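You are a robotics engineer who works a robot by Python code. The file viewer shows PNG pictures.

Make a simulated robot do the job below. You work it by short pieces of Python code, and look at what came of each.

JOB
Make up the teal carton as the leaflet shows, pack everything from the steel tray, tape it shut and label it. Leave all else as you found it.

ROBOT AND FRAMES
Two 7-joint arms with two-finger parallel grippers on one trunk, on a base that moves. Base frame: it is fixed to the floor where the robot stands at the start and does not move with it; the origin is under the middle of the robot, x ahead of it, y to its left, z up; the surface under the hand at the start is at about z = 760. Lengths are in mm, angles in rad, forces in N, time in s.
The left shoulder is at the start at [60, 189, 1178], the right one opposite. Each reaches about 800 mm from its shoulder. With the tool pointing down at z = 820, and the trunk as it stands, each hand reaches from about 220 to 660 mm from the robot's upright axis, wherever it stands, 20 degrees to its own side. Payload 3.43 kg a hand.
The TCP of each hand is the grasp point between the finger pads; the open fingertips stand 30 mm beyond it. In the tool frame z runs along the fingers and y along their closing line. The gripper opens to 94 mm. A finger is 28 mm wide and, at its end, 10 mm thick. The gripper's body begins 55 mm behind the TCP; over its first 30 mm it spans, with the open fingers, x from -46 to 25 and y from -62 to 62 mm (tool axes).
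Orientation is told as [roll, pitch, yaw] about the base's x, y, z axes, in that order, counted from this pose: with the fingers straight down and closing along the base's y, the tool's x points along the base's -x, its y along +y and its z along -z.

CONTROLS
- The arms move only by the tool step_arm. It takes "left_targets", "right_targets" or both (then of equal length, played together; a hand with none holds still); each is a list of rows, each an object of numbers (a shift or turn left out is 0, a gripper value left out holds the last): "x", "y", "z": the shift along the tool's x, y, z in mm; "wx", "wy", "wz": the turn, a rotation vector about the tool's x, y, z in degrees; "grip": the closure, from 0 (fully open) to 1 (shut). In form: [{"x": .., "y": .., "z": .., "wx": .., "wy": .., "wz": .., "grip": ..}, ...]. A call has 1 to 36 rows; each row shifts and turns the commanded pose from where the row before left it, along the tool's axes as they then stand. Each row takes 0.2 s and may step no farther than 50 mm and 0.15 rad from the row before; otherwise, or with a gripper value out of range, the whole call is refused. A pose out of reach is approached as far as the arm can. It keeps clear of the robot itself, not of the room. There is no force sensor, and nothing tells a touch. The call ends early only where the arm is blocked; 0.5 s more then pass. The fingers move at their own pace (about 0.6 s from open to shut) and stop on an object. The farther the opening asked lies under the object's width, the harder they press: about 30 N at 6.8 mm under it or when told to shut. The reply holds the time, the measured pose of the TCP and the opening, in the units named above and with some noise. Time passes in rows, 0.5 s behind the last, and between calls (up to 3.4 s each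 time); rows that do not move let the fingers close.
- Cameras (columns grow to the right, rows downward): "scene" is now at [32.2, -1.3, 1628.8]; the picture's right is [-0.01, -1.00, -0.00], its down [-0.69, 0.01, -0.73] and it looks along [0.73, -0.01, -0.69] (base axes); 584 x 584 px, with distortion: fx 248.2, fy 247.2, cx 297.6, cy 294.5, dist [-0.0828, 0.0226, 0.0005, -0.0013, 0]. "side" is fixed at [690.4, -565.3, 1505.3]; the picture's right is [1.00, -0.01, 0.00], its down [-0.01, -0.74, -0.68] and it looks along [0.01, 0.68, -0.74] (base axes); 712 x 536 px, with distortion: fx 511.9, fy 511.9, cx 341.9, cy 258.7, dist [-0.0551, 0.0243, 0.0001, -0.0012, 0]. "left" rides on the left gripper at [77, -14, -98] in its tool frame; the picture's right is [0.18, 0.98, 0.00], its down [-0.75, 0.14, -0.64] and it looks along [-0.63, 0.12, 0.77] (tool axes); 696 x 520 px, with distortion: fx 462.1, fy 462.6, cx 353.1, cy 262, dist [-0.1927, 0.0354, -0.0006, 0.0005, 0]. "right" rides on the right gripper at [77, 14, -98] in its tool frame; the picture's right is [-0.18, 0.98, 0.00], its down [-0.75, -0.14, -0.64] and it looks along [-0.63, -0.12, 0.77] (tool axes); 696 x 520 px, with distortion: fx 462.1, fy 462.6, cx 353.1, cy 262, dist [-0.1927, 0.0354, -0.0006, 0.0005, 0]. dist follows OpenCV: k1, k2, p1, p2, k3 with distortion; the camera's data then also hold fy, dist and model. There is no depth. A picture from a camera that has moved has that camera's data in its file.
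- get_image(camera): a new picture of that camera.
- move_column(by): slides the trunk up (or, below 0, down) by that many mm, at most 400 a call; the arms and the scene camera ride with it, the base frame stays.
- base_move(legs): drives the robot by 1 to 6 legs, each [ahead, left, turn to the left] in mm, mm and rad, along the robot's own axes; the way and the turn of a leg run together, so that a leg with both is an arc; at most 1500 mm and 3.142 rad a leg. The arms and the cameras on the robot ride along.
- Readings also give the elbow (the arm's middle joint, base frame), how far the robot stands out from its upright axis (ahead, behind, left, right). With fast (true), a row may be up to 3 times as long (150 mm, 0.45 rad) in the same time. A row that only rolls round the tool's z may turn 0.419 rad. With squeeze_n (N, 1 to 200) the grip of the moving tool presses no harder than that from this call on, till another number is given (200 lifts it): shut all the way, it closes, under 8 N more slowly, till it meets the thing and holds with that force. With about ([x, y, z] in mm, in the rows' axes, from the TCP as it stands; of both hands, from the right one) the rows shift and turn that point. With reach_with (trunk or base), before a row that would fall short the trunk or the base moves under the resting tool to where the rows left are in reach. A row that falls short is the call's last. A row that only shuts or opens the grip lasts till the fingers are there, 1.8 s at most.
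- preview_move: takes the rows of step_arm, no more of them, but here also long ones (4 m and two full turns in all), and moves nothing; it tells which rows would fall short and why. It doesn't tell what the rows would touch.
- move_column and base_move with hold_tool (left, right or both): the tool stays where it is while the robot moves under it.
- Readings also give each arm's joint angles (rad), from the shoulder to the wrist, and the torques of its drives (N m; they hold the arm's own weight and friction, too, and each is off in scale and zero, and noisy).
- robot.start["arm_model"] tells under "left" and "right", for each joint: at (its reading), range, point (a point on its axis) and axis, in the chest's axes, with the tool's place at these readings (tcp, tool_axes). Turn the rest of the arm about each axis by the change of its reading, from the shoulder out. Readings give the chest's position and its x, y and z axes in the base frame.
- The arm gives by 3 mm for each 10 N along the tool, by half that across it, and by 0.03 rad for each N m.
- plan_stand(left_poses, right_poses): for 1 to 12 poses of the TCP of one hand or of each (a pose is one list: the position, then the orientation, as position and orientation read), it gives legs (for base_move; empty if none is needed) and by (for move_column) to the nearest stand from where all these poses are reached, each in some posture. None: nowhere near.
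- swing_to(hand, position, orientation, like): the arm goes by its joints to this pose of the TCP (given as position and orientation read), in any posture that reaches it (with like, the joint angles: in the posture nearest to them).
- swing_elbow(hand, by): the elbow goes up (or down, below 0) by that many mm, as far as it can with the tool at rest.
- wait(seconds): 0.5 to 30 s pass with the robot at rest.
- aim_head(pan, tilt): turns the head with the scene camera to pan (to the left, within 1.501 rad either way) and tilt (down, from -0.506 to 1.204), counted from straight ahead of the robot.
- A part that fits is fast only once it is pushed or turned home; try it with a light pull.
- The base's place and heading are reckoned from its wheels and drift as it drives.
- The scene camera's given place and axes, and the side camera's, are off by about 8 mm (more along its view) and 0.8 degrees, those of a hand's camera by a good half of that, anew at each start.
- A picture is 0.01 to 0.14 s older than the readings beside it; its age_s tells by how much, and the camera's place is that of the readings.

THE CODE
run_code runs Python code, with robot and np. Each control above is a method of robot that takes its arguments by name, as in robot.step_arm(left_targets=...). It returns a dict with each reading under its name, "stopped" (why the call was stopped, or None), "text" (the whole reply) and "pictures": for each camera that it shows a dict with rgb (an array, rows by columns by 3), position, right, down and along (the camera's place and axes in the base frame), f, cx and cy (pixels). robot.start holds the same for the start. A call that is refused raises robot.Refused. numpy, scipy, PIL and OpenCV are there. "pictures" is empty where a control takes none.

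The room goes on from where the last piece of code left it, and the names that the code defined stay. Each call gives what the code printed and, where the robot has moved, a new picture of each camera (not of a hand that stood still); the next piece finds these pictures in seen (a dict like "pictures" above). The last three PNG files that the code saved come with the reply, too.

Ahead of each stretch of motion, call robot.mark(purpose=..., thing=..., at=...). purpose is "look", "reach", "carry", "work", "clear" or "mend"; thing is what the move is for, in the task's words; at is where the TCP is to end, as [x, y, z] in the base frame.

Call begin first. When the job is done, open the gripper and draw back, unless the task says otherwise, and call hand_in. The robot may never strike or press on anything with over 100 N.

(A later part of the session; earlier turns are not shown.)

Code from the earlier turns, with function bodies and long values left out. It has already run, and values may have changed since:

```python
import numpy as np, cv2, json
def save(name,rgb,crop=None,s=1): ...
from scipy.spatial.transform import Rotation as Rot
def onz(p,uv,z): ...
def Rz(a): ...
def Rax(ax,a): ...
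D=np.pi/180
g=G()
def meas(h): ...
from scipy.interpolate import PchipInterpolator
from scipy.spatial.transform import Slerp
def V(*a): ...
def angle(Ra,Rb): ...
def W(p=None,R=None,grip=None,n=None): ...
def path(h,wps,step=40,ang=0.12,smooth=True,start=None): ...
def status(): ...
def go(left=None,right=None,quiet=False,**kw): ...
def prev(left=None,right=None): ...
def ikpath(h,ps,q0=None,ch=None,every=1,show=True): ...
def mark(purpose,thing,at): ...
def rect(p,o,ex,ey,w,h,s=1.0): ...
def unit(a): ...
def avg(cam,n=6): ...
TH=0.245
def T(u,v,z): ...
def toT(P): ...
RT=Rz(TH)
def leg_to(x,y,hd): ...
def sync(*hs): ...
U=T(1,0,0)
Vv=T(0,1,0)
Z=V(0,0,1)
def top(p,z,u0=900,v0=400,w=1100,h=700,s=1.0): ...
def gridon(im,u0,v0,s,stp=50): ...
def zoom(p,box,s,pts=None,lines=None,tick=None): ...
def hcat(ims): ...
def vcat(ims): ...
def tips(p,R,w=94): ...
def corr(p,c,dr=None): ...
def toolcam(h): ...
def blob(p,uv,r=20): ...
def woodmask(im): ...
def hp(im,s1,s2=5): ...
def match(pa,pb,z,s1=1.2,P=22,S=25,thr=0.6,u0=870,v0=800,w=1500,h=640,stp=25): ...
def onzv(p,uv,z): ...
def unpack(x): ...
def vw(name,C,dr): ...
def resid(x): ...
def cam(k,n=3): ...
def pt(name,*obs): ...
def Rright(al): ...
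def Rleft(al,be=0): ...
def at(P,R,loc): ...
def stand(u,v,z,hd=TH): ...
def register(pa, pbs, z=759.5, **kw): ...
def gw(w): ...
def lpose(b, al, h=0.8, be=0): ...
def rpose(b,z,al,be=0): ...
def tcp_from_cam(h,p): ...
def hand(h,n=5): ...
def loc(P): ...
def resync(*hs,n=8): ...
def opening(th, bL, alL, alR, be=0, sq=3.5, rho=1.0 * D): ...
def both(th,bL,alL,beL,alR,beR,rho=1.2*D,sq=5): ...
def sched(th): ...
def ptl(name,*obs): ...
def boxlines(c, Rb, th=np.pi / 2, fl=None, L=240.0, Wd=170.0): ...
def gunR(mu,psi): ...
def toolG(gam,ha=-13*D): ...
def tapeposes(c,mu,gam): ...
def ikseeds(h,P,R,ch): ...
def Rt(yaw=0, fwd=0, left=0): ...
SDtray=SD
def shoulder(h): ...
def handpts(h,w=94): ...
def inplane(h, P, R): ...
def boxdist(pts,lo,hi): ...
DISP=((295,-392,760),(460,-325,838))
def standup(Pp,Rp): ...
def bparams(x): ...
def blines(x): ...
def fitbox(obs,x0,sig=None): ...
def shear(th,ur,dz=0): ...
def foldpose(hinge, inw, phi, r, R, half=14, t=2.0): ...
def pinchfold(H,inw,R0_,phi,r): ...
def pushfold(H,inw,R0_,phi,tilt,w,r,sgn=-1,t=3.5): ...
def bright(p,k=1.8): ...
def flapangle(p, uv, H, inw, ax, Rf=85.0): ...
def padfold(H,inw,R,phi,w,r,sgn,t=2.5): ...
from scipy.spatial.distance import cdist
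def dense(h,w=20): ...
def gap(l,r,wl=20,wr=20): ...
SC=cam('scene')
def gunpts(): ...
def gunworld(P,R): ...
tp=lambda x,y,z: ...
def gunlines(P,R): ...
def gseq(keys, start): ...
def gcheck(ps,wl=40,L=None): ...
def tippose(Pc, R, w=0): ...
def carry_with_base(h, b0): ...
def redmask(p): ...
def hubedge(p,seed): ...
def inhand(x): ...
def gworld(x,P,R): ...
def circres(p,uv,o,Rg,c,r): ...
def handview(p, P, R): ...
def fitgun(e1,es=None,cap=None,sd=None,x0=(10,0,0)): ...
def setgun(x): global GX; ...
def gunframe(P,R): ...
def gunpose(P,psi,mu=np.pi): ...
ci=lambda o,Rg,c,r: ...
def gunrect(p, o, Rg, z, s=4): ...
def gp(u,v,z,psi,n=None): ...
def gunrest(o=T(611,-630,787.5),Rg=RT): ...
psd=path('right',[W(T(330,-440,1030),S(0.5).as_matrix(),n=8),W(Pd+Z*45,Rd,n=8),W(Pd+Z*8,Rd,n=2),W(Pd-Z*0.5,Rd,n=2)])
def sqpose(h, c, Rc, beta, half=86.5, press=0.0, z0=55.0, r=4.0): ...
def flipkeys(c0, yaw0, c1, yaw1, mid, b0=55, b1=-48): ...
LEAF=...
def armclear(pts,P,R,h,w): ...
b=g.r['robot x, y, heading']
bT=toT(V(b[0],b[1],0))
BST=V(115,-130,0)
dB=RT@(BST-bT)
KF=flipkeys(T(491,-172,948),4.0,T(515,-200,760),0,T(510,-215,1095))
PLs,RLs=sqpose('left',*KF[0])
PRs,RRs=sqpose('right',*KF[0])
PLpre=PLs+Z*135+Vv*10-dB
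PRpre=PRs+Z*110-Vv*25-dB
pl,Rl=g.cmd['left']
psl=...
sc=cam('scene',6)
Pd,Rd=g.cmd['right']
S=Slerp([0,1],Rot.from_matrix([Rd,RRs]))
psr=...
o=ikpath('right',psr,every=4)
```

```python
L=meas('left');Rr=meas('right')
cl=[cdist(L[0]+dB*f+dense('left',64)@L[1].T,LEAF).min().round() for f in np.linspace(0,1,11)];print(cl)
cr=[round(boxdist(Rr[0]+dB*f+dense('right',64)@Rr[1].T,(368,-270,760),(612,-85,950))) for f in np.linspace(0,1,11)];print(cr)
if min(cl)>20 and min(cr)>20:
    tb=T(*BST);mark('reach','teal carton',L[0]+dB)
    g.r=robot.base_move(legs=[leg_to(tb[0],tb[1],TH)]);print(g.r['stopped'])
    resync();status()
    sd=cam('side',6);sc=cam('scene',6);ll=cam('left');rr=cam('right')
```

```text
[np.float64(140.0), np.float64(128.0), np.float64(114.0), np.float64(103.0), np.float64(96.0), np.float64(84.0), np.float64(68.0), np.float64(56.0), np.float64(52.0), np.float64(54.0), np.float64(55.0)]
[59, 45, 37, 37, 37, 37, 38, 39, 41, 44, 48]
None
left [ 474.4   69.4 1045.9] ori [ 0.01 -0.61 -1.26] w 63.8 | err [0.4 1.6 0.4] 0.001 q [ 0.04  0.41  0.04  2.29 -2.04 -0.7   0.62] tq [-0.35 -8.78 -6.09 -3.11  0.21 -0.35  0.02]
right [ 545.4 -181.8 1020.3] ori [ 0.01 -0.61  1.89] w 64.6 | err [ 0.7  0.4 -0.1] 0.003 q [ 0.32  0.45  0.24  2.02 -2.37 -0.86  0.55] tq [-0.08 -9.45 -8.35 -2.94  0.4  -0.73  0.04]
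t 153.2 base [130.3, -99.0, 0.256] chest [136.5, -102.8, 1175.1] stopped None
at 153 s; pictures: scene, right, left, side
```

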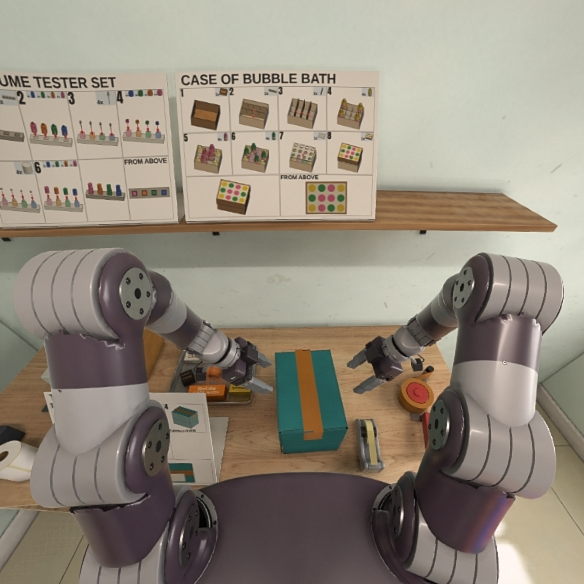

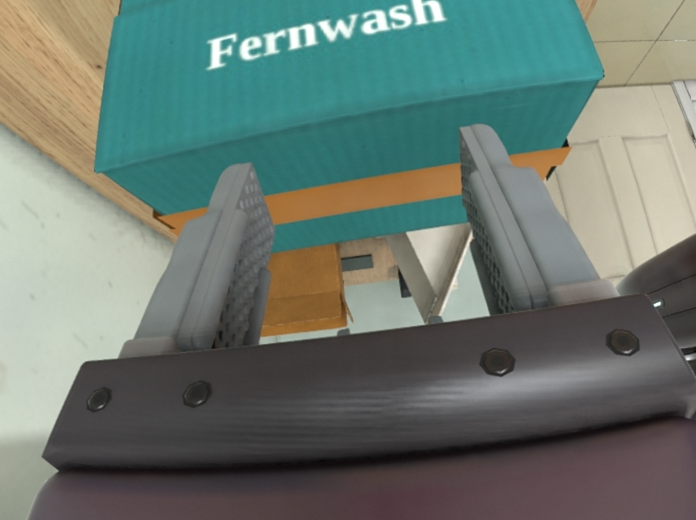

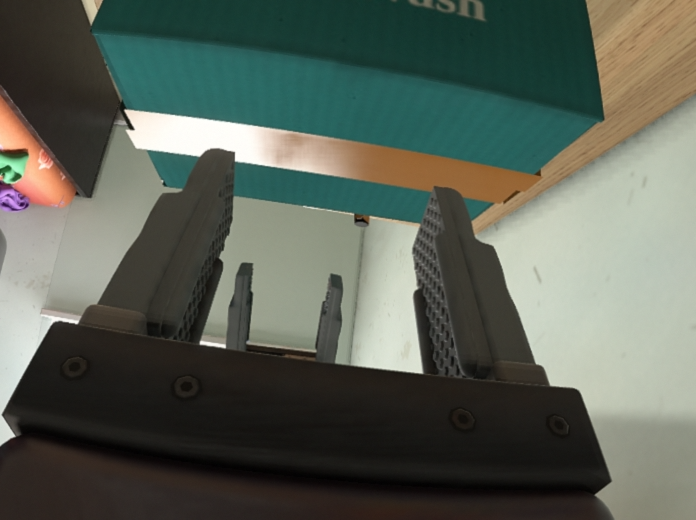

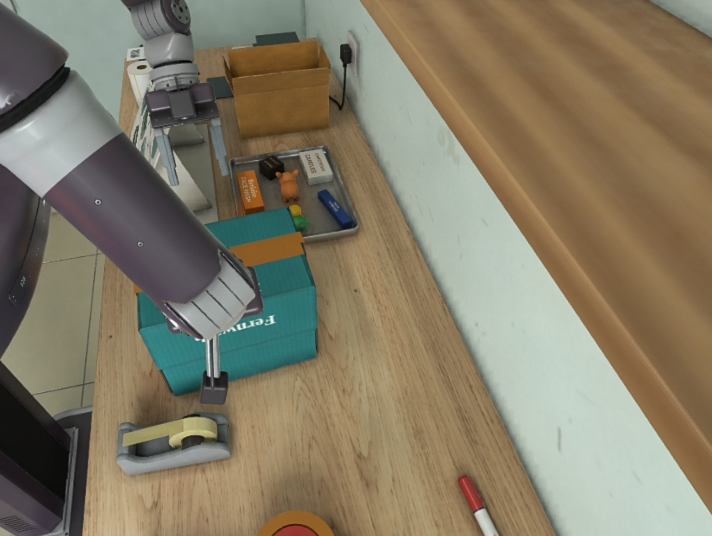

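```python
save('a.png',hcat([zoom(rr,(70,140,130,200),6),zoom(rr,(575,45,635,105),6),zoom(ll,(60,0,120,60),6),zoom(ll,(575,90,635,150),6)]))
for nm,p_,uv in[('Rfar',rr,(95,171)),('Rnear',rr,(604,76)),('Lnear',ll,(90.5,31)),('Lfar',ll,(604,120))]: print(nm,[toT(onz(p_,uv,z)).round(1) for z in(945,948)])
save('b.png',zoom(sc,(265,340,360,460),8))
save('c.png',zoom(ll,(480,150,580,230),8))
```

```text
Rfar [array([ 613.9, -242.4,  945. ]), array([ 610.4, -247.3,  948. ])]
Rnear [array([ 370.1, -262.5,  945. ]), array([ 373.1, -266.9,  948. ])]
Lnear [array([363.9, -96.8, 945. ]), array([366., -93., 948.])]
Lfar [array([607.7, -76.4, 945. ]), array([604.3, -73. , 948. ])]
at 153 s; pictures: a.png, b.png, c.png
```

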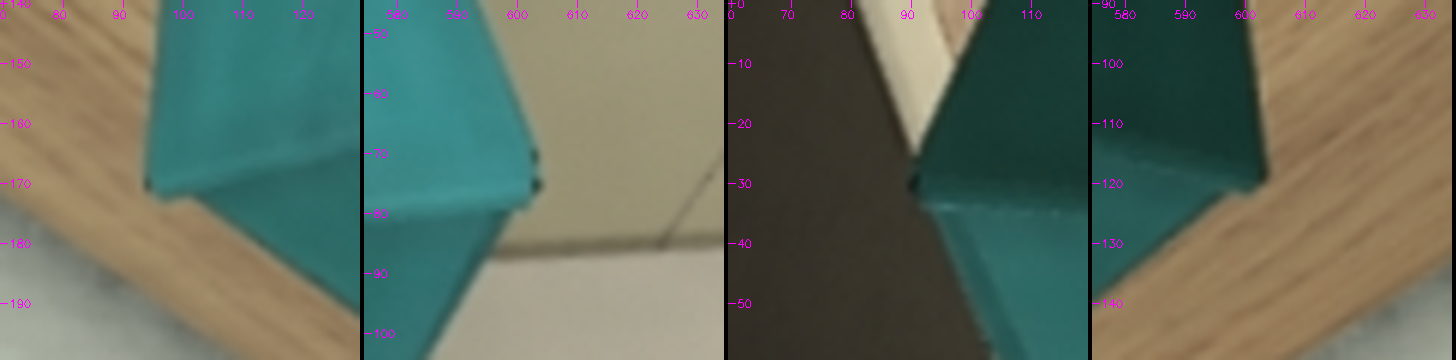

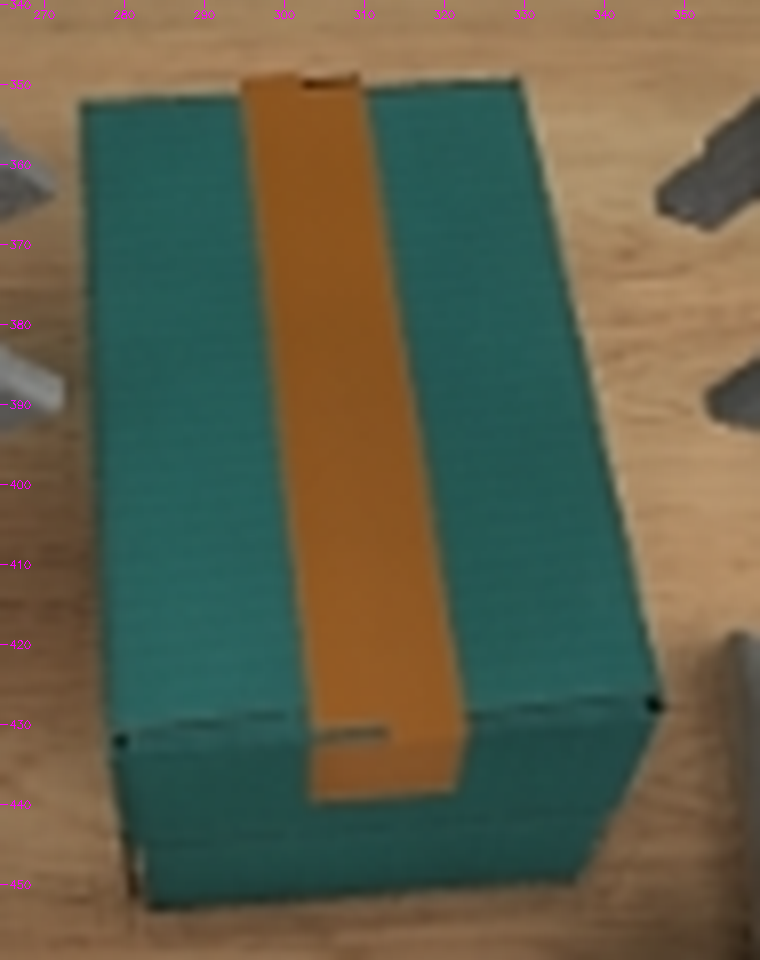

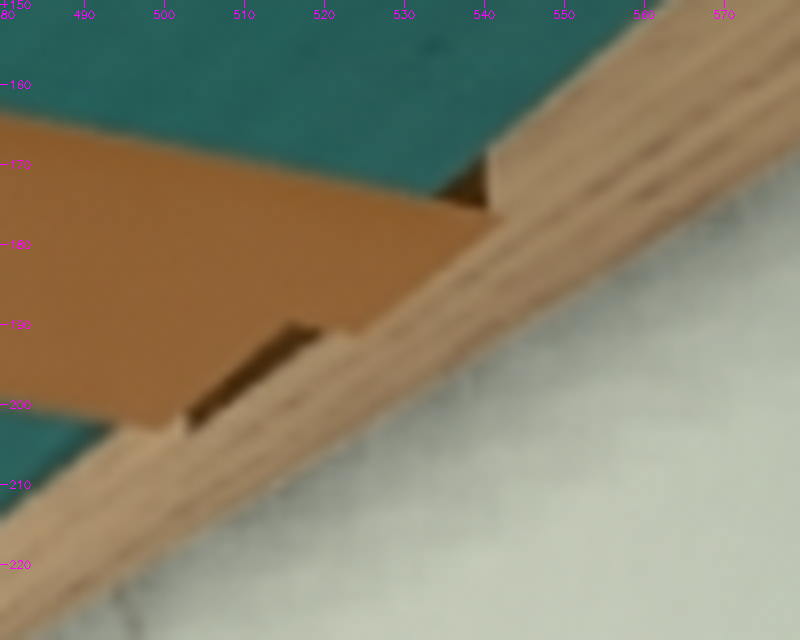

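```python
C0=T(488.7,-169.8,948);YAW0=4.75;C1=T(510,-195,760)
KF=flipkeys(C0,YAW0,C1,0,T(510,-210,1100))
PRESS=4.5
app={};flip={}
for h in('left','right'):
    Pq,Rq=sqpose(h,*KF[0],press=-14);Pp,_=sqpose(h,*KF[0],press=PRESS)
    app[h]=path(h,[W(Pq+Z*18+(Pq-Pp)*0.3,Rq,n=4),W(Pq+(Pp-Pq)*0.4,Rq,n=2),W(Pp,Rq,n=2)])
    flip[h]=[(*sqpose(h,*k,press=PRESS),None) for k in KF[1:]]
    o=ikpath(h,app[h]+flip[h],show=False);Q=np.array([x[0] for x in o]);print(h,Q.min(0).round(2),Q.max(0).round(2),max(x[1] for x in o))
    if h=='left': print([round(armclear(oo[3],x[0],x[1],h,64)) for oo,x in zip(o,app[h]+flip[h])])
    else: print([round(boxdist(x[0]+dense(h,64)@x[1].T,*DISP)) for x in app[h]+flip[h]])
cor=np.array([(x,y_,z) for x in(-123,123) for y_ in(-87,87) for z in(0,-188)])
print([(np.array([toT(p) for p in c+cor@Rc.T])[:,2].min().round(),np.array([toT(p) for p in c+cor@Rc.T])[:,0].min().round()) for c,Rc,b_ in KF[::2]])
prev(left=app['left']+flip['left'],right=app['right']+flip['right'])
```

```text
left [-0.02  0.25  0.11  1.47 -1.91 -1.61 -2.9 ] [ 0.15  0.74  0.76  2.39 -1.24 -0.61  0.44] 0.08958980103773616
[17, 15, 12, 21, 23, 26, 29, 31, 19, 11, 23, 34, 42, 49, 55, 54, 55, 64, 74, 56, 42, 34, 30, 32, 37, 44, 53, 63, 73, 78, 79, 75, 70, 63, 53, 44, 38, 34, 31, 29]
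right [ 0.22  0.31  0.27  1.38 -2.32 -1.79 -2.85] [ 0.62  0.76  0.78  2.1  -1.87 -0.69  0.49] 0.06651342863680267
[121, 95, 75, 61, 54, 54, 58, 62, 81, 102, 123, 143, 160, 175, 186, 194, 199, 205, 212, 217, 220, 215, 204, 195, 189, 186, 186, 188, 191, 190, 181, 156, 133, 108, 78, 51, 36, 29, 18, 13]
[(np.float64(760.0), np.float64(359.0)), (np.float64(811.0), np.float64(359.0)), (np.float64(854.0), np.float64(357.0)), (np.float64(876.0), np.float64(350.0)), (np.float64(892.0), np.float64(353.0)), (np.float64(909.0), np.float64(368.0)), (np.float64(939.0), np.float64(398.0)), (np.float64(977.0), np.float64(436.0)), (np.float64(956.0), np.float64(401.0)), (np.float64(943.0), np.float64(377.0)), (np.float64(940.0), np.float64(367.0)), (np.float64(936.0), np.float64(370.0)), (np.float64(921.0), np.float64(381.0)), (np.float64(879.0), np.float64(386.0)), (np.float64(817.0), np.float64(387.0)), (np.float64(780.0), np.float64(387.0)), (np.float64(760.0), np.float64(387.0))]
58 rows: every row is in reach
at 153 s; pictures: scene, side
```

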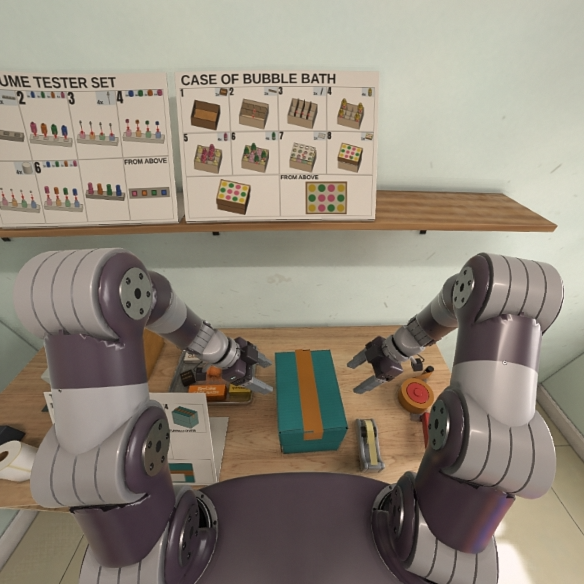

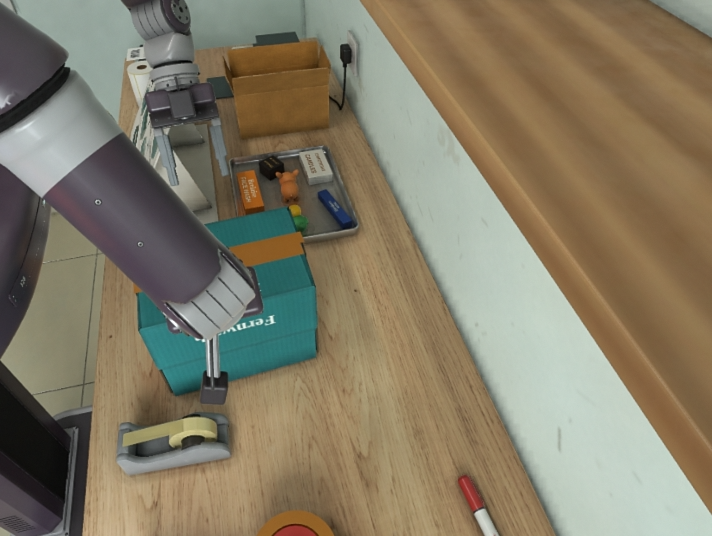

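```python
XO=20.
def flipfine(c0,yaw0,c1,yaw1,mid,b0=55,b1=-48):
    A0=c0-Z*70+RT@Rz(yaw0*D)@V(XO,0,0);A1=c1+Z*70-RT@Rz(yaw1*D)@V(XO,0,0)
    K=[(0,A0,0,b0),(3,A0+Z*70-Vv*6,0,b0),(8,(A0+mid)/2+Z*72,35,38),(14,mid,90,12),(20,mid+(A1-mid)*0.12,145,-8),(25,mid+(A1-mid)*0.45,178,-33),(29,A1+Z*35,180,b1),(32,A1,180,b1)]
    t=[k[0] for k in K];f=PchipInterpolator(t,[np.r_[k[1],k[2],k[3],yaw0+(yaw1-yaw0)*min(1,max(0,(k[0]-3)/22))] for k in K])
    def at(i):
        x=f(i);Rc=RT@Rz(x[5]*D)@Rax((0,1,0),-x[3]*D);return (x[:3]+Rc@V(0,0,70),Rc,x[4]*D)
    ts=np.linspace(0,32,321);ps=[sqpose('left',*at(i)) for i in ts]
    cost=np.r_[0,np.cumsum([max(np.linalg.norm(a[0]-b[0])/32,angle(a[1],b[1])/0.14,0.06) for a,b in zip(ps[:-1],ps[1:])])]
    n=int(np.ceil(cost[-1]));return [at(i) for i in np.interp(np.linspace(0,cost[-1],n+1),cost,ts)]
C1=T(522,-195,760)
KF=flipfine(C0,YAW0,C1,0,T(520,-210,1100));print(len(KF))
for h in('left','right'):
    Pq,Rq=sqpose(h,*KF[0],press=-11);Pp,_=sqpose(h,*KF[0],press=PRESS)
    app[h]=path(h,[W(Pq+Z*50+(Pq-Pp)*0.1+U*6,Rq,n=3),W(Pq+(Pp-Pq)*0.2+Z*3,Rq,n=2),W(Pp,Rq,n=2)])
    flip[h]=[(*sqpose(h,*k,press=PRESS),None) for k in KF[1:]]
    o=ikpath(h,app[h]+flip[h],show=False);Q=np.array([x[0] for x in o]);print(h,Q.min(0).round(2),Q.max(0).round(2),max(x[1] for x in o))
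    if h=='left': cl=[round(armclear(oo[3],x[0],x[1],h,64)) for oo,x in zip(o,app[h]+flip[h])];print(cl)
    else: print([round(boxdist(x[0]+dense(h,64)@x[1].T,*DISP)) for x in app[h]+flip[h]])
tq0={h:np.array(g.r[h+'_joint torques']) for h in('left','right')}
if min(cl)>=20:
    mark('reach','teal carton',app['left'][-1][0]);go(left=app['left'],right=app['right'])
    sd=cam('side',4);sc=cam('scene',4);save('a.png',zoom(sc,(200,320,420,470),4.5))
```

```text
34
left [-0.02  0.28  0.07  1.52 -1.98 -1.61 -2.95] [ 0.15  0.78  0.75  2.35 -1.25 -0.61  0.54] 0.08148859132031752
[30, 28, 27, 35, 37, 37, 40, 32, 27, 44, 49, 55, 60, 60, 60, 64, 73, 75, 62, 51, 42, 36, 34, 35, 38, 43, 49, 56, 64, 73, 79, 83, 83, 78, 69, 58, 45, 34, 27, 24]
right [ 0.21  0.34  0.24  1.41 -2.34 -1.79 -2.88] [ 0.6   0.77  0.78  2.05 -1.86 -0.71  0.55] 0.09374904392327972
[133, 115, 97, 72, 58, 59, 64, 86, 112, 139, 160, 175, 186, 194, 200, 204, 209, 214, 218, 220, 220, 217, 208, 201, 195, 191, 189, 188, 190, 193, 195, 192, 184, 161, 129, 96, 65, 39, 24, 11]
left [498.2  69.8 908.7] ori [-0.   -0.6  -1.24] w 63.8 | err [-0.9  6.3 -0.1] 0.014 q [ 0.01  0.77  0.25  2.04 -1.64 -0.6   0.17] tq [ -9.44 -12.83  -7.25  -1.66   0.56  -5.68   0.1 ]
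right [ 575.  -150.5  909.1] ori [-0.   -0.59  1.9 ] w 64.6 | err [ 5.6 -7.5  0.3] 0.017 q [ 0.22  0.76  0.34  1.78 -2.17 -0.7   0.38] tq [-10.66 -10.22  -5.04   1.68   1.81  -5.46   0.1 ]
t 155.0 base [130.2, -99.0, 0.256] chest [137.6, -102.7, 1175.3] stopped None
at 155 s; pictures: scene, right, left, side, a.png
```

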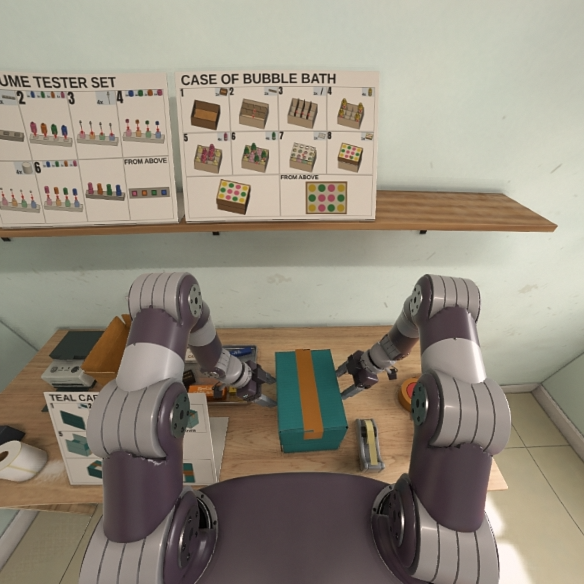

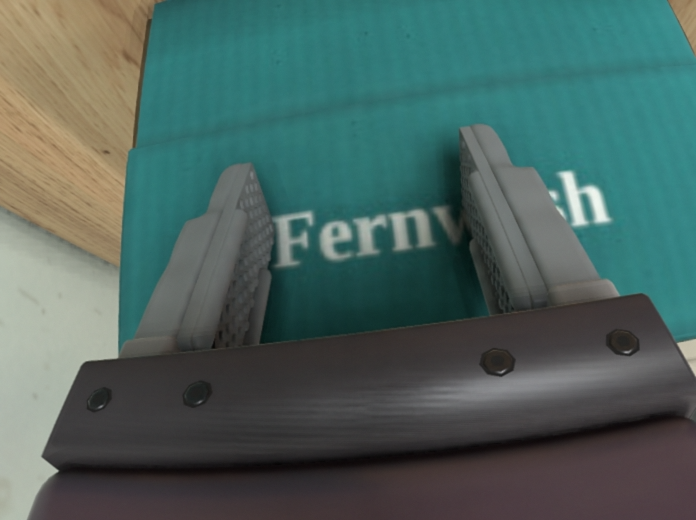

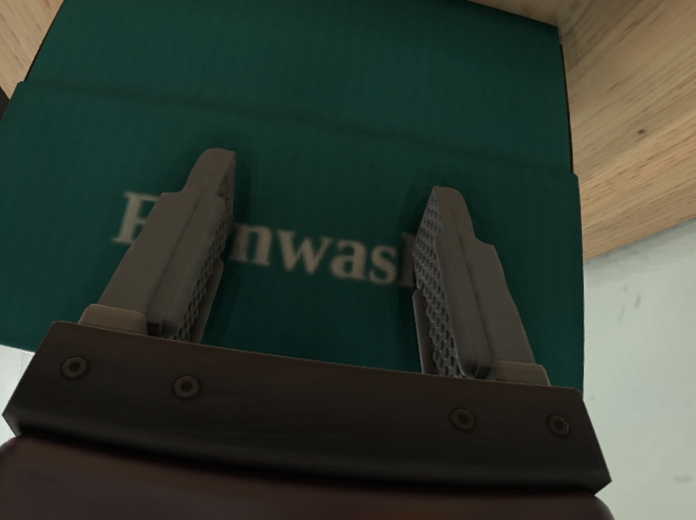

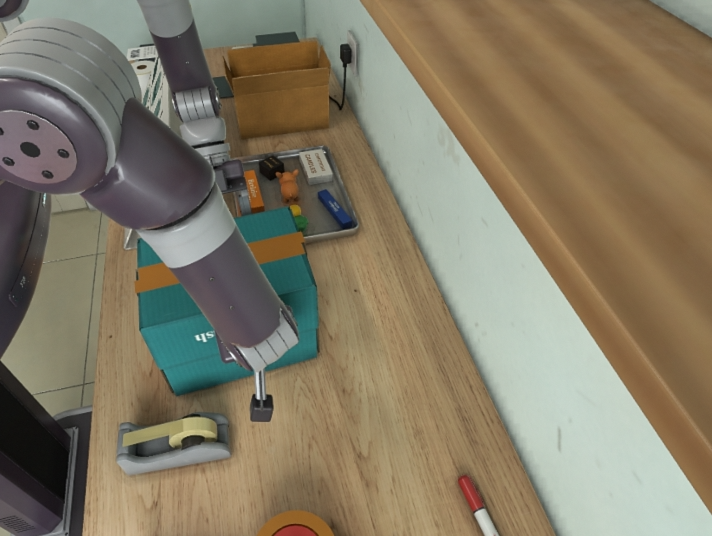

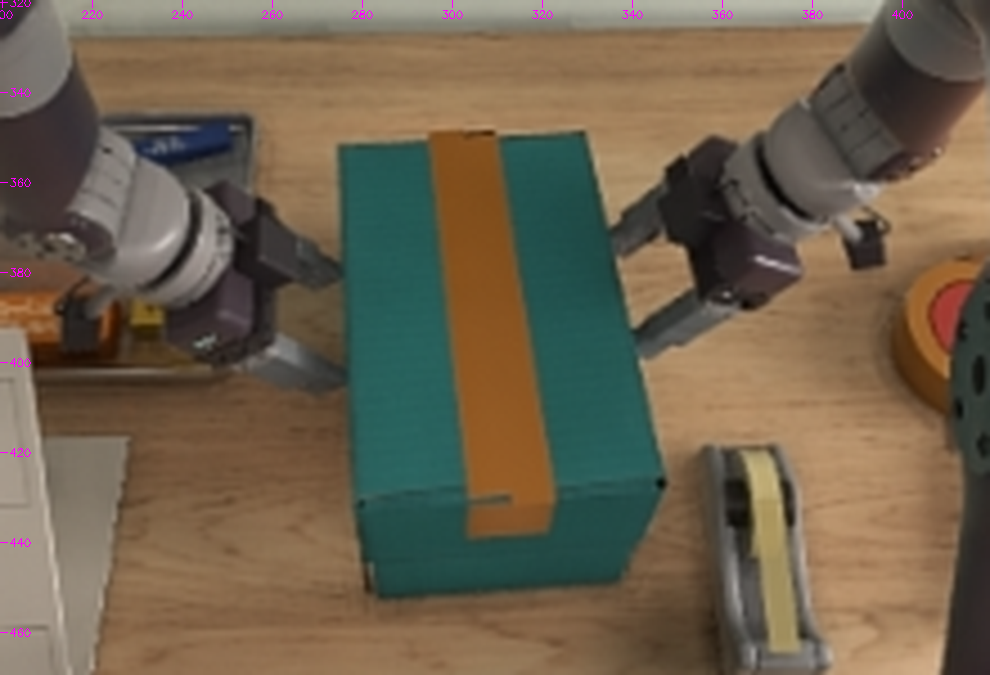

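```python
SQ=dict(half=88.85,r=2.0,press=4.3)
KF=flipfine(C0,YAW0,T(526,-190,760),0,T(520,-210,1100))
for h in('left','right'): flip[h]=[(*sqpose(h,*k,**SQ),None) for k in KF[1:]]
print([round(k[2]/D) for k in KF])
NH=16
mark('carry','teal carton',flip['left'][-1][0])
go(left=flip['left'][:NH],right=flip['right'][:NH])
sd=cam('side',2);sc=cam('scene',2)
```

```text
[55, 55, 55, 54, 50, 47, 43, 40, 36, 33, 29, 26, 22, 19, 16, 13, 10, 7, 5, 2, 0, -3, -6, -10, -14, -18, -22, -27, -34, -40, -45, -48, -48, -48]
left [ 517.9   31.7 1097.8] ori [ 1.59  0.1  -2.68] w 63.8 | err [ 1.2 -0.5 -1. ] 0.003 q [ 0.16  0.52  0.56  1.93 -1.52 -1.58 -1.54] tq [ -0.48 -10.26  -6.94  -1.58   0.09  -1.04   0.  ]
right [ 583.5 -192.  1097.9] ori [-1.59  0.1  -3.03] w 64.6 | err [ 1.7 -1.1 -0.9] 0.003 q [ 0.58  0.66  0.48  1.63 -1.98 -1.74 -1.34] tq [ -0.07 -11.76  -8.85  -2.38   0.5   -1.29  -0.01]
t 159.4 base [130.2, -99.0, 0.256] chest [136.5, -103.7, 1177.6] stopped None
at 159 s; pictures: scene, right, left, side
```

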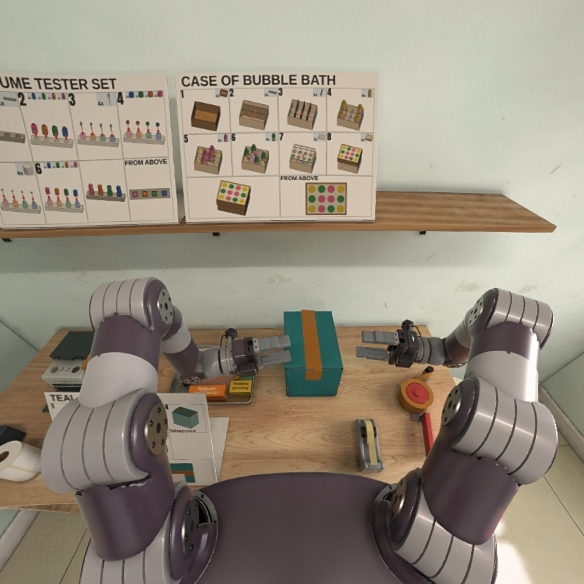

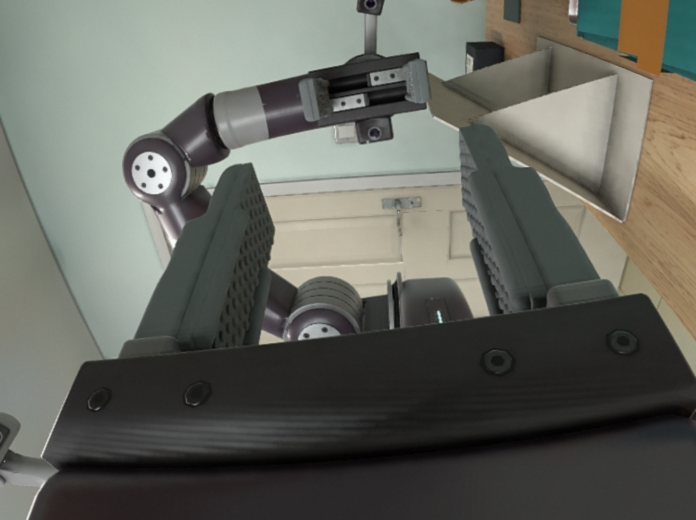

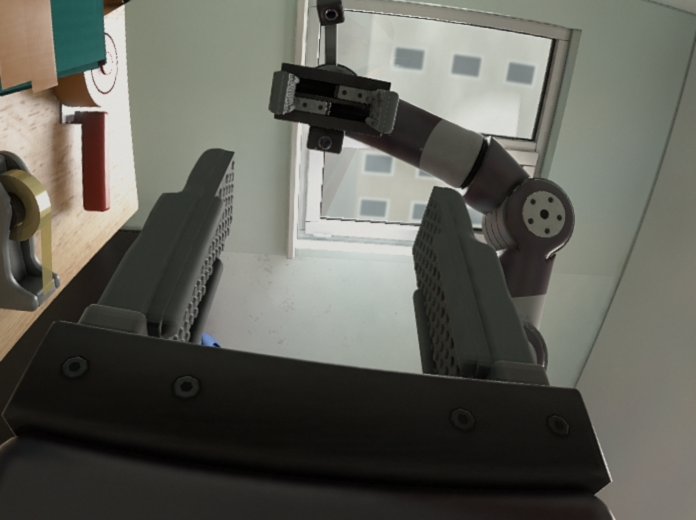

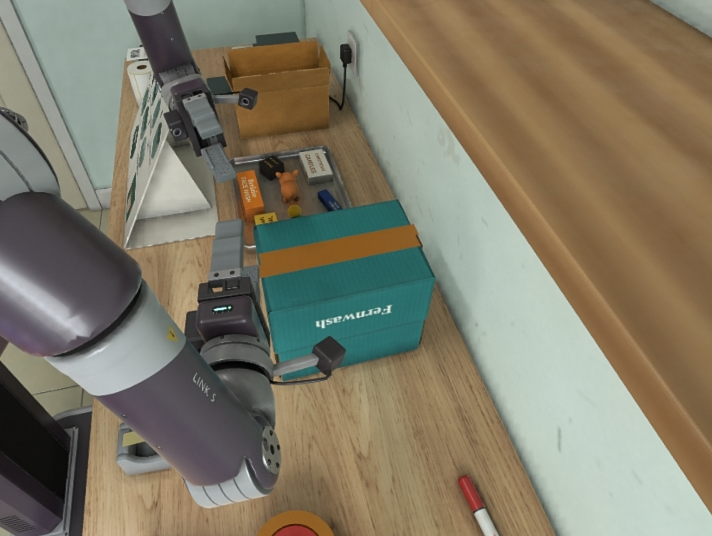

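```python
sd=cam('side',6);sc=cam('scene',6)
save('a.png',zoom(sd,(220,135,450,385),4.2))
save('b.png',zoom(sc,(275,300,355,405),9))
for uv in[(268.5,313),(434.5,279),(397.5,201),(255.5,225.5)]: print(toT(onz(sd,uv,947)).round(1))
for uv in[(286,364.5),(342.5,364.5),(330,311),(284,312)]: print(toT(onz(sc,uv,947)).round(1))
d=np.abs(sd['rgb'].astype(float)-SDtray['rgb'].astype(float)).max(2)
save('c.png',hcat([zoom(SDtray,(220,135,370,245),4),zoom(sd,(220,135,370,245),4)]))
```

```text
[ 544.9 -282.2  947. ]
[ 784.5 -278.2  947. ]
[ 785.5 -104.9  947. ]
[ 549.9 -108.8  947. ]
[ 560.1 -109.7  947. ]
[ 556.9 -280.8  947. ]
[ 781.9 -267.3  947. ]
[779.3 -98.5 947. ]
at 159 s; pictures: a.png, b.png, c.png
```

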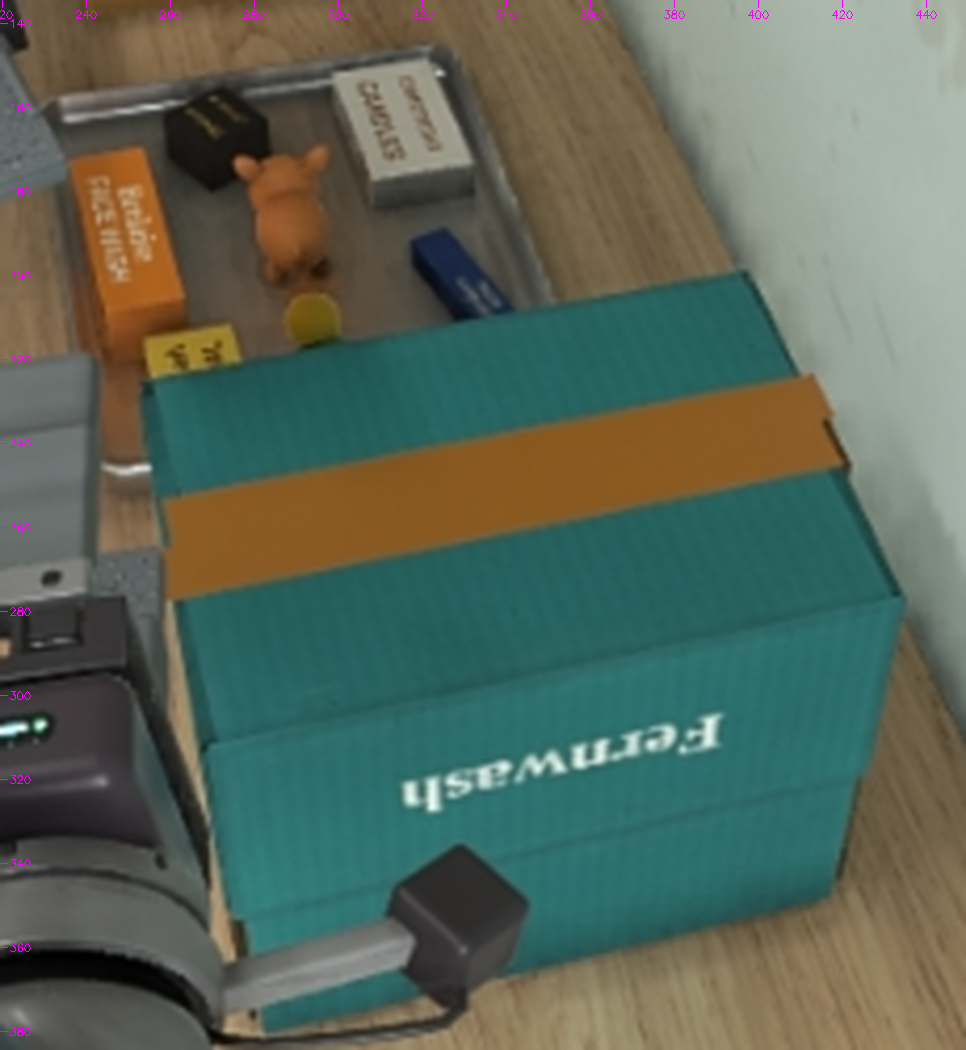

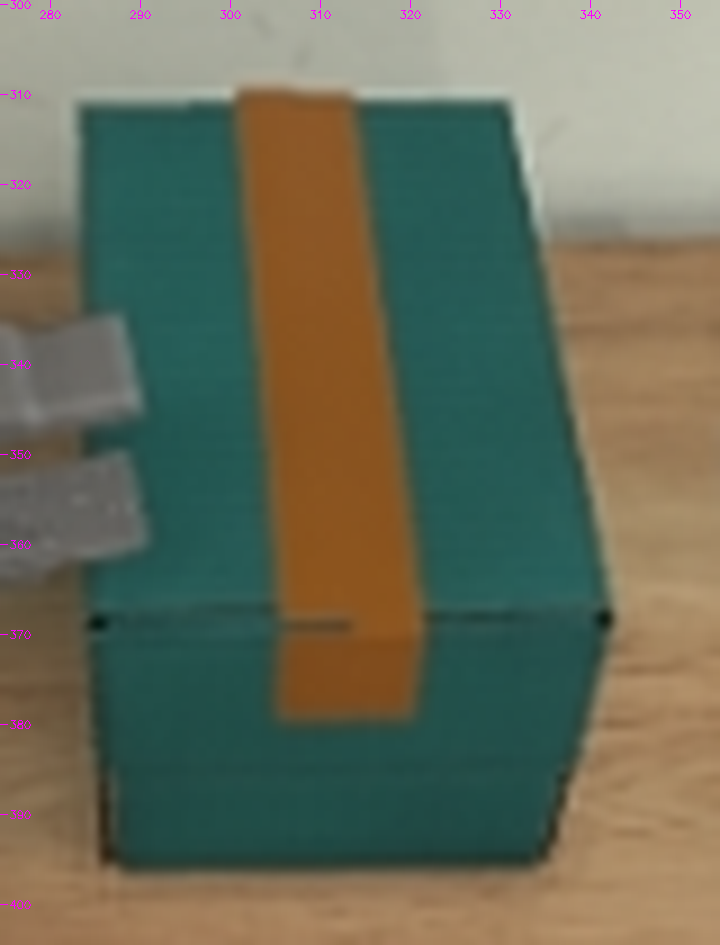

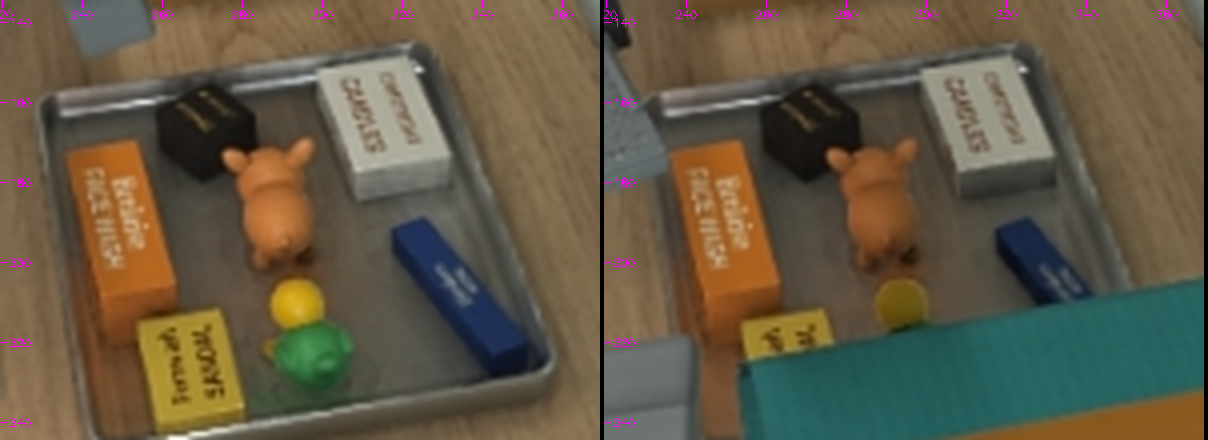

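```python
def mkflip(c0,yaw0,c1,yaw1,b0=35,b1=-45):
    a0=toT(c0);a1=toT(c1)
    # s: -12..0 lift, 0..180 turn, 180..200 lower
    S=[-12,0,20,46,70,90,120,150,170,180,200]
    zz=[878,886,924,941,934,922,914,899,872,856,830]
    fu=[0,0,0.04,0.16,0.33,0.48,0.70,0.90,0.98,1,1]
    bb=[b0,b0,b0-3,b0-12,12,3,-12,-30,-41,b1+1,b1]
    ph=[0,2,20,46,70,90,120,150,170,178,180]
    f=PchipInterpolator(S,np.c_[zz,fu,bb,ph])
    def at(s):
        z,k,b,p=f(s);A=T(a0[0]+(a1[0]-a0[0])*k,a0[1]+(a1[1]-a0[1])*k,z)
        Rc=RT@Rz((yaw0+(yaw1-yaw0)*k)*D)@Rax((0,1,0),-p*D);return (A+Rc@V(0,0,70),Rc,b*D)
    return at
def ramp(s0,s1,n,k=5):
    v=np.minimum(1,np.minimum(np.arange(1,n+1),np.arange(n,0,-1))/(k+0.0));c=np.cumsum(v);return s0+(s1-s0)*c/c[-1]
SQ=dict(half=88.85,r=2.0,press=7.0)
at=mkflip(T(666,-193.5,948),1.0,T(515,-190,760),0)
ss=np.r_[-12,ramp(-12,200,60)]
for h in('left','right'):
    fl=[(*sqpose(h,*at(s),**SQ),None) for s in ss]
    q0=np.array([0,0.9,0.3,1.5,-1.8,-1.0,0.4])
    o=ikpath(h,fl,q0=q0,show=False);Q=np.array([x[0] for x in o]);print(h,Q.min(0).round(2),Q.max(0).round(2),max(x[1] for x in o))
    if h=='left':
        print([round(armclear(oo[3],x[0],x[1],h,64)) for oo,x in zip(o,fl)][::3])
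        print('tray',[round(boxdist(x[0]+dense(h,64)@x[1].T,(515,15,760),(765,330,825))) for x in fl][::3])
    else:
        print([round(boxdist(x[0]+dense(h,64)@x[1].T,*DISP)) for x in fl][::3])
        print('gun',[round(boxdist(x[0]+dense(h,64)@x[1].T,(330,-645,760),(625,-490,824))) for x in fl][::3])
G=[np.array([toT(p) for p in at(s)[0]+cor@at(s)[1].T]) for s in ss[::3]]
print([int(x[:,2].min()) for x in G],[int(x[:,0].max()) for x in G])
for h in('left','right'):
    Pq,Rq=sqpose(h,*at(-12),half=88.85,r=2,press=-22);p0,R0h=g.cmd[h]
    app[h]=path(h,[W(Pq+Z*95,Rq,n=13)])
    o=ikpath(h,app[h],every=12);print([round(boxdist(x[0]+dense(h,64)@x[1].T,(544,-283,760),(788,-104,950))) for x in app[h]],max((x[0]+dense(h,64)@x[1].T)[:,2].max() for x in app[h]))
    if h=='left': print([round(armclear(oo[3],x[0],x[1],h,64)) for oo,x in zip(o,app[h])])
```

```text
left [ 0.02  0.62  0.15  0.98 -2.1  -1.64 -2.82] [ 0.16  1.27  0.98  1.41 -1.48 -0.82  0.7 ] 0.055983889729566964
[115, 116, 120, 116, 99, 78, 60, 47, 40, 35, 34, 38, 45, 55, 65, 70, 63, 44, 29, 24, 23]
tray [43, 45, 53, 68, 71, 67, 62, 56, 55, 53, 46, 38, 36, 42, 49, 58, 64, 65, 56, 45, 41]
right [ 0.3   0.71  0.06  0.89 -2.33 -1.78 -2.83] [ 0.44  1.4   0.85  1.31 -1.79 -0.9   0.73] 0.04887131943736755
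[170, 171, 173, 176, 174, 166, 149, 126, 106, 93, 91, 94, 99, 97, 97, 86, 64, 45, 31, 20, 18]
gun [67, 68, 74, 86, 90, 85, 80, 77, 74, 56, 46, 49, 58, 75, 95, 112, 120, 124, 116, 108, 105]
[760, 761, 765, 770, 770, 770, 770, 772, 779, 789, 793, 780, 773, 771, 772, 777, 780, 782, 776, 765, 760] [790, 791, 797, 811, 820, 819, 810, 792, 766, 735, 716, 723, 724, 720, 709, 694, 674, 652, 640, 638, 638]
0 [ 527.   38. 1091.] [ 0.16  0.54  0.53  1.92 -1.51 -1.53 -1.4 ] 0.0 0.0 elbow [ 364.  190. 1359.]
12 [656. 112. 994.] [ 0.11  1.07  0.04  1.32 -2.07 -1.18  0.78] 0.0 0.0 elbow [ 423.  201. 1293.]
[96, 85, 75, 66, 57, 51, 45, 41, 38, 37, 37, 38, 39] 1182.8558330043775
[38, 44, 51, 60, 70, 81, 94, 107, 122, 138, 151, 162, 169]
0 [ 593. -189. 1091.] [ 0.57  0.68  0.47  1.62 -1.96 -1.69 -1.21] 0.0 0.0 elbow [ 486. -352. 1336.]
12 [ 730. -164.  994.] [ 0.35  1.17  0.05  1.05 -2.26 -1.42  0.8 ] 0.1 0.0 elbow [ 546. -303. 1261.]
[97, 87, 78, 70, 63, 58, 53, 49, 46, 44, 42, 41, 39] 1181.814980906294
at 159 s; pictures: none, as the robot has not moved
```

```python
mark('mend','teal carton',app['left'][-1][0]);go(left=app['left'],right=app['right'])
ll=cam('left');rr=cam('right')
Ltray4=ll
```

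```text
left [655.1 111.6 995.3] ori [-0.01 -0.95 -1.3 ] w 63.8 | err [-0.9 -0.   1.6] 0.007 q [ 0.12  1.05  0.06  1.32 -2.07 -1.18  0.78] tq [ -0.11 -16.06  -9.08  -3.71   0.63  -0.47  -0.05]
right [ 731.6 -166.1  994.9] ori [ 0.01 -0.96  1.83] w 64.6 | err [ 1.5 -2.1  1.2] 0.003 q [ 0.36  1.16  0.07  1.05 -2.26 -1.42  0.8 ] tq [  0.03 -16.17 -10.69  -3.87   0.91  -0.76  -0.08]
t 162.6 base [130.2, -99.0, 0.256] chest [139.3, -103.5, 1177.8] stopped None
at 163 s; pictures: scene, right, left, side
```

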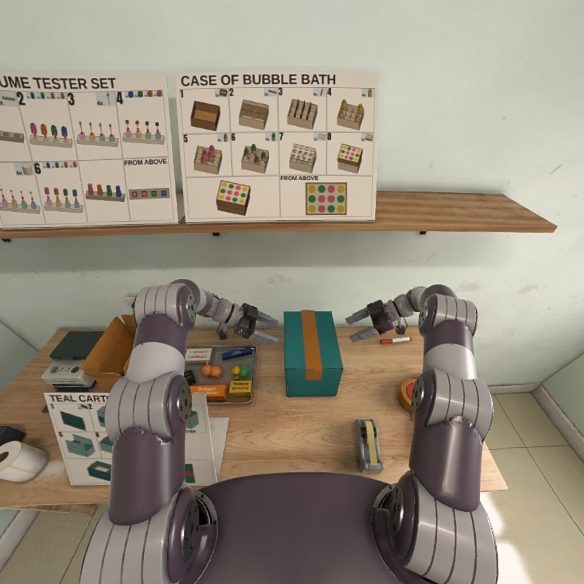

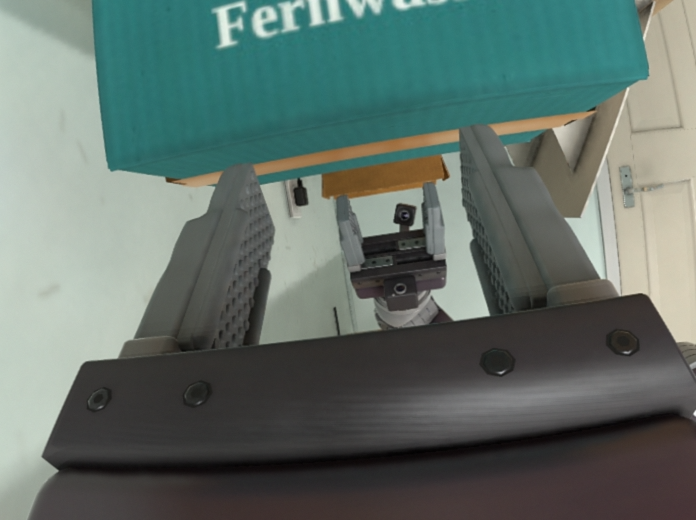

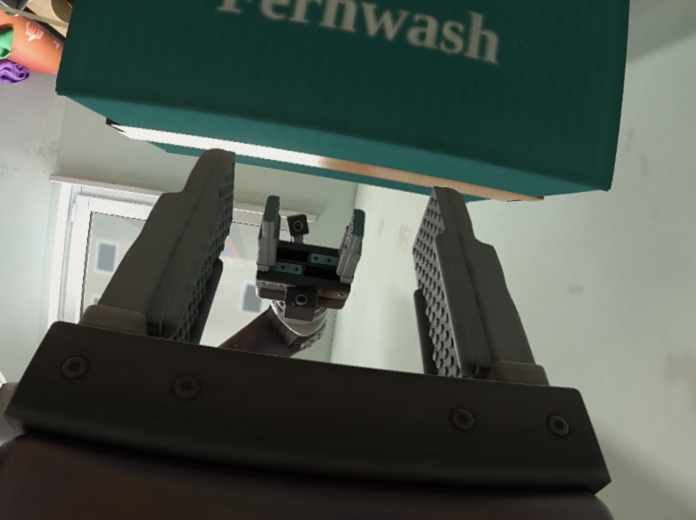

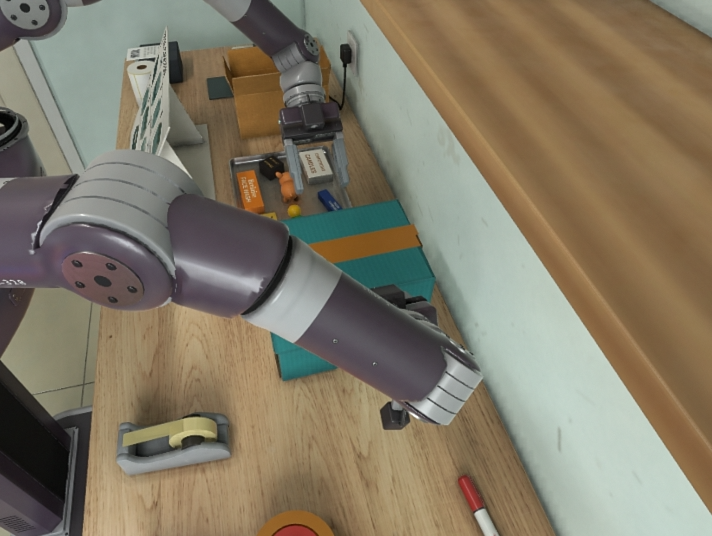

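```python
def edgefit(p_,a,b,L=241.5):
    zs=np.linspace(935,952,171);d=[np.linalg.norm(onz(p_,a,z)-onz(p_,b,z)) for z in zs];z=zs[np.argmin(np.abs(np.array(d)-L))]
    A,B=toT(onz(p_,a,z)),toT(onz(p_,b,z));print(A.round(1),B.round(1),round(np.arctan2(B[1]-A[1],B[0]-A[0])/D,1));return A,B
Rn,Rf=edgefit(rr,(648.5,77),(107,167));Ln,Lf=edgefit(ll,(56,92),(610.5,188))
print((Rn+Rf+Ln+Lf)/4)
```

```text
[ 543.7 -274.4  948.6] [ 785.3 -271.2  948.6] 0.7
[ 545.1 -108.5  947.1] [786.3 -98.4 947.1] 2.4
[ 665.11 -188.11  947.85]
at 163 s; pictures: none, as the robot has not moved
```

```python
at=mkflip(T(665,-188.5,948),1.6,T(515,-190,760),0)
for h in('left','right'):
    Pq,Rq=sqpose(h,*at(-12),half=88.85,r=2,press=-12);Pp,_=sqpose(h,*at(-12),**SQ)
    app[h]=path(h,[W(Pq+Z*8,Rq,n=4),W(Pq+(Pp-Pq)*0.6,Rq,n=2),W(Pp,Rq,n=2)])
mark('mend','teal carton',app['left'][-1][0]);go(left=app['left'],right=app['right'])
def sqforce():
    e=[(meas(h)[0]-g.cmd[h][0])@Vv for h in('left','right')];return e[0]-e[1]
print('over-travel',sqforce())
def flipgo(s0,s1,n,k=5):
    ss=ramp(s0,s1,n,k);F={h:[(*sqpose(h,*at(s),**SQ),None) for s in ss] for h in('left','right')}
    mark('carry','teal carton',F['left'][-1][0]);go(left=F['left'],right=F['right']);print('over-travel',sqforce())
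if sqforce()>10:
    flipgo(-12,28,15)
    sd=cam('side',2);sc=cam('scene',2)
```

```text
left [662.4  94.8 899.3] ori [-0.   -0.95 -1.29] w 63.9 | err [2.2 6.9 0.6] 0.008 q [ 0.08  1.27  0.1   1.18 -1.99 -1.1   0.68] tq [-10.29 -15.87  -8.37  -3.45   1.9   -2.73   0.05]
right [ 725.5 -137.7  901. ] ori [-0.01 -0.96  1.85] w 64.5 | err [ 4.  -6.7  2.3] 0.007 q [ 0.31  1.36  0.1   0.93 -2.22 -1.32  0.72] tq [-11.73 -14.33  -8.43  -1.82   2.81  -2.8   -0.1 ]
t 164.6 base [130.2, -99.0, 0.256] chest [138.3, -103.0, 1178.1] stopped None
over-travel 13.612519000695233
left [642.9  90.3 946.9] ori [ 0.81 -0.87 -1.97] w 63.9 | err [ 0.4  6.7 -0.5] 0.01 q [ 0.11  0.98  0.32  1.46 -1.59 -1.08 -0.12] tq [ -9.8  -13.79  -7.55  -2.09  -0.16  -3.1    0.09]
right [ 708.2 -143.2  948.3] ori [-0.8  -0.87  2.52] w 64.6 | err [ 4.7 -6.9  0.9] 0.011 q [ 0.37  1.05  0.31  1.24 -1.92 -1.24  0.02] tq [ -9.95 -14.01  -8.15  -1.35   1.28  -3.4    0.08]
t 168.1 base [130.2, -99.0, 0.256] chest [137.9, -103.2, 1178.0] stopped None
over-travel 14.227484183603625
at 168 s; pictures: scene, right, left, side
```

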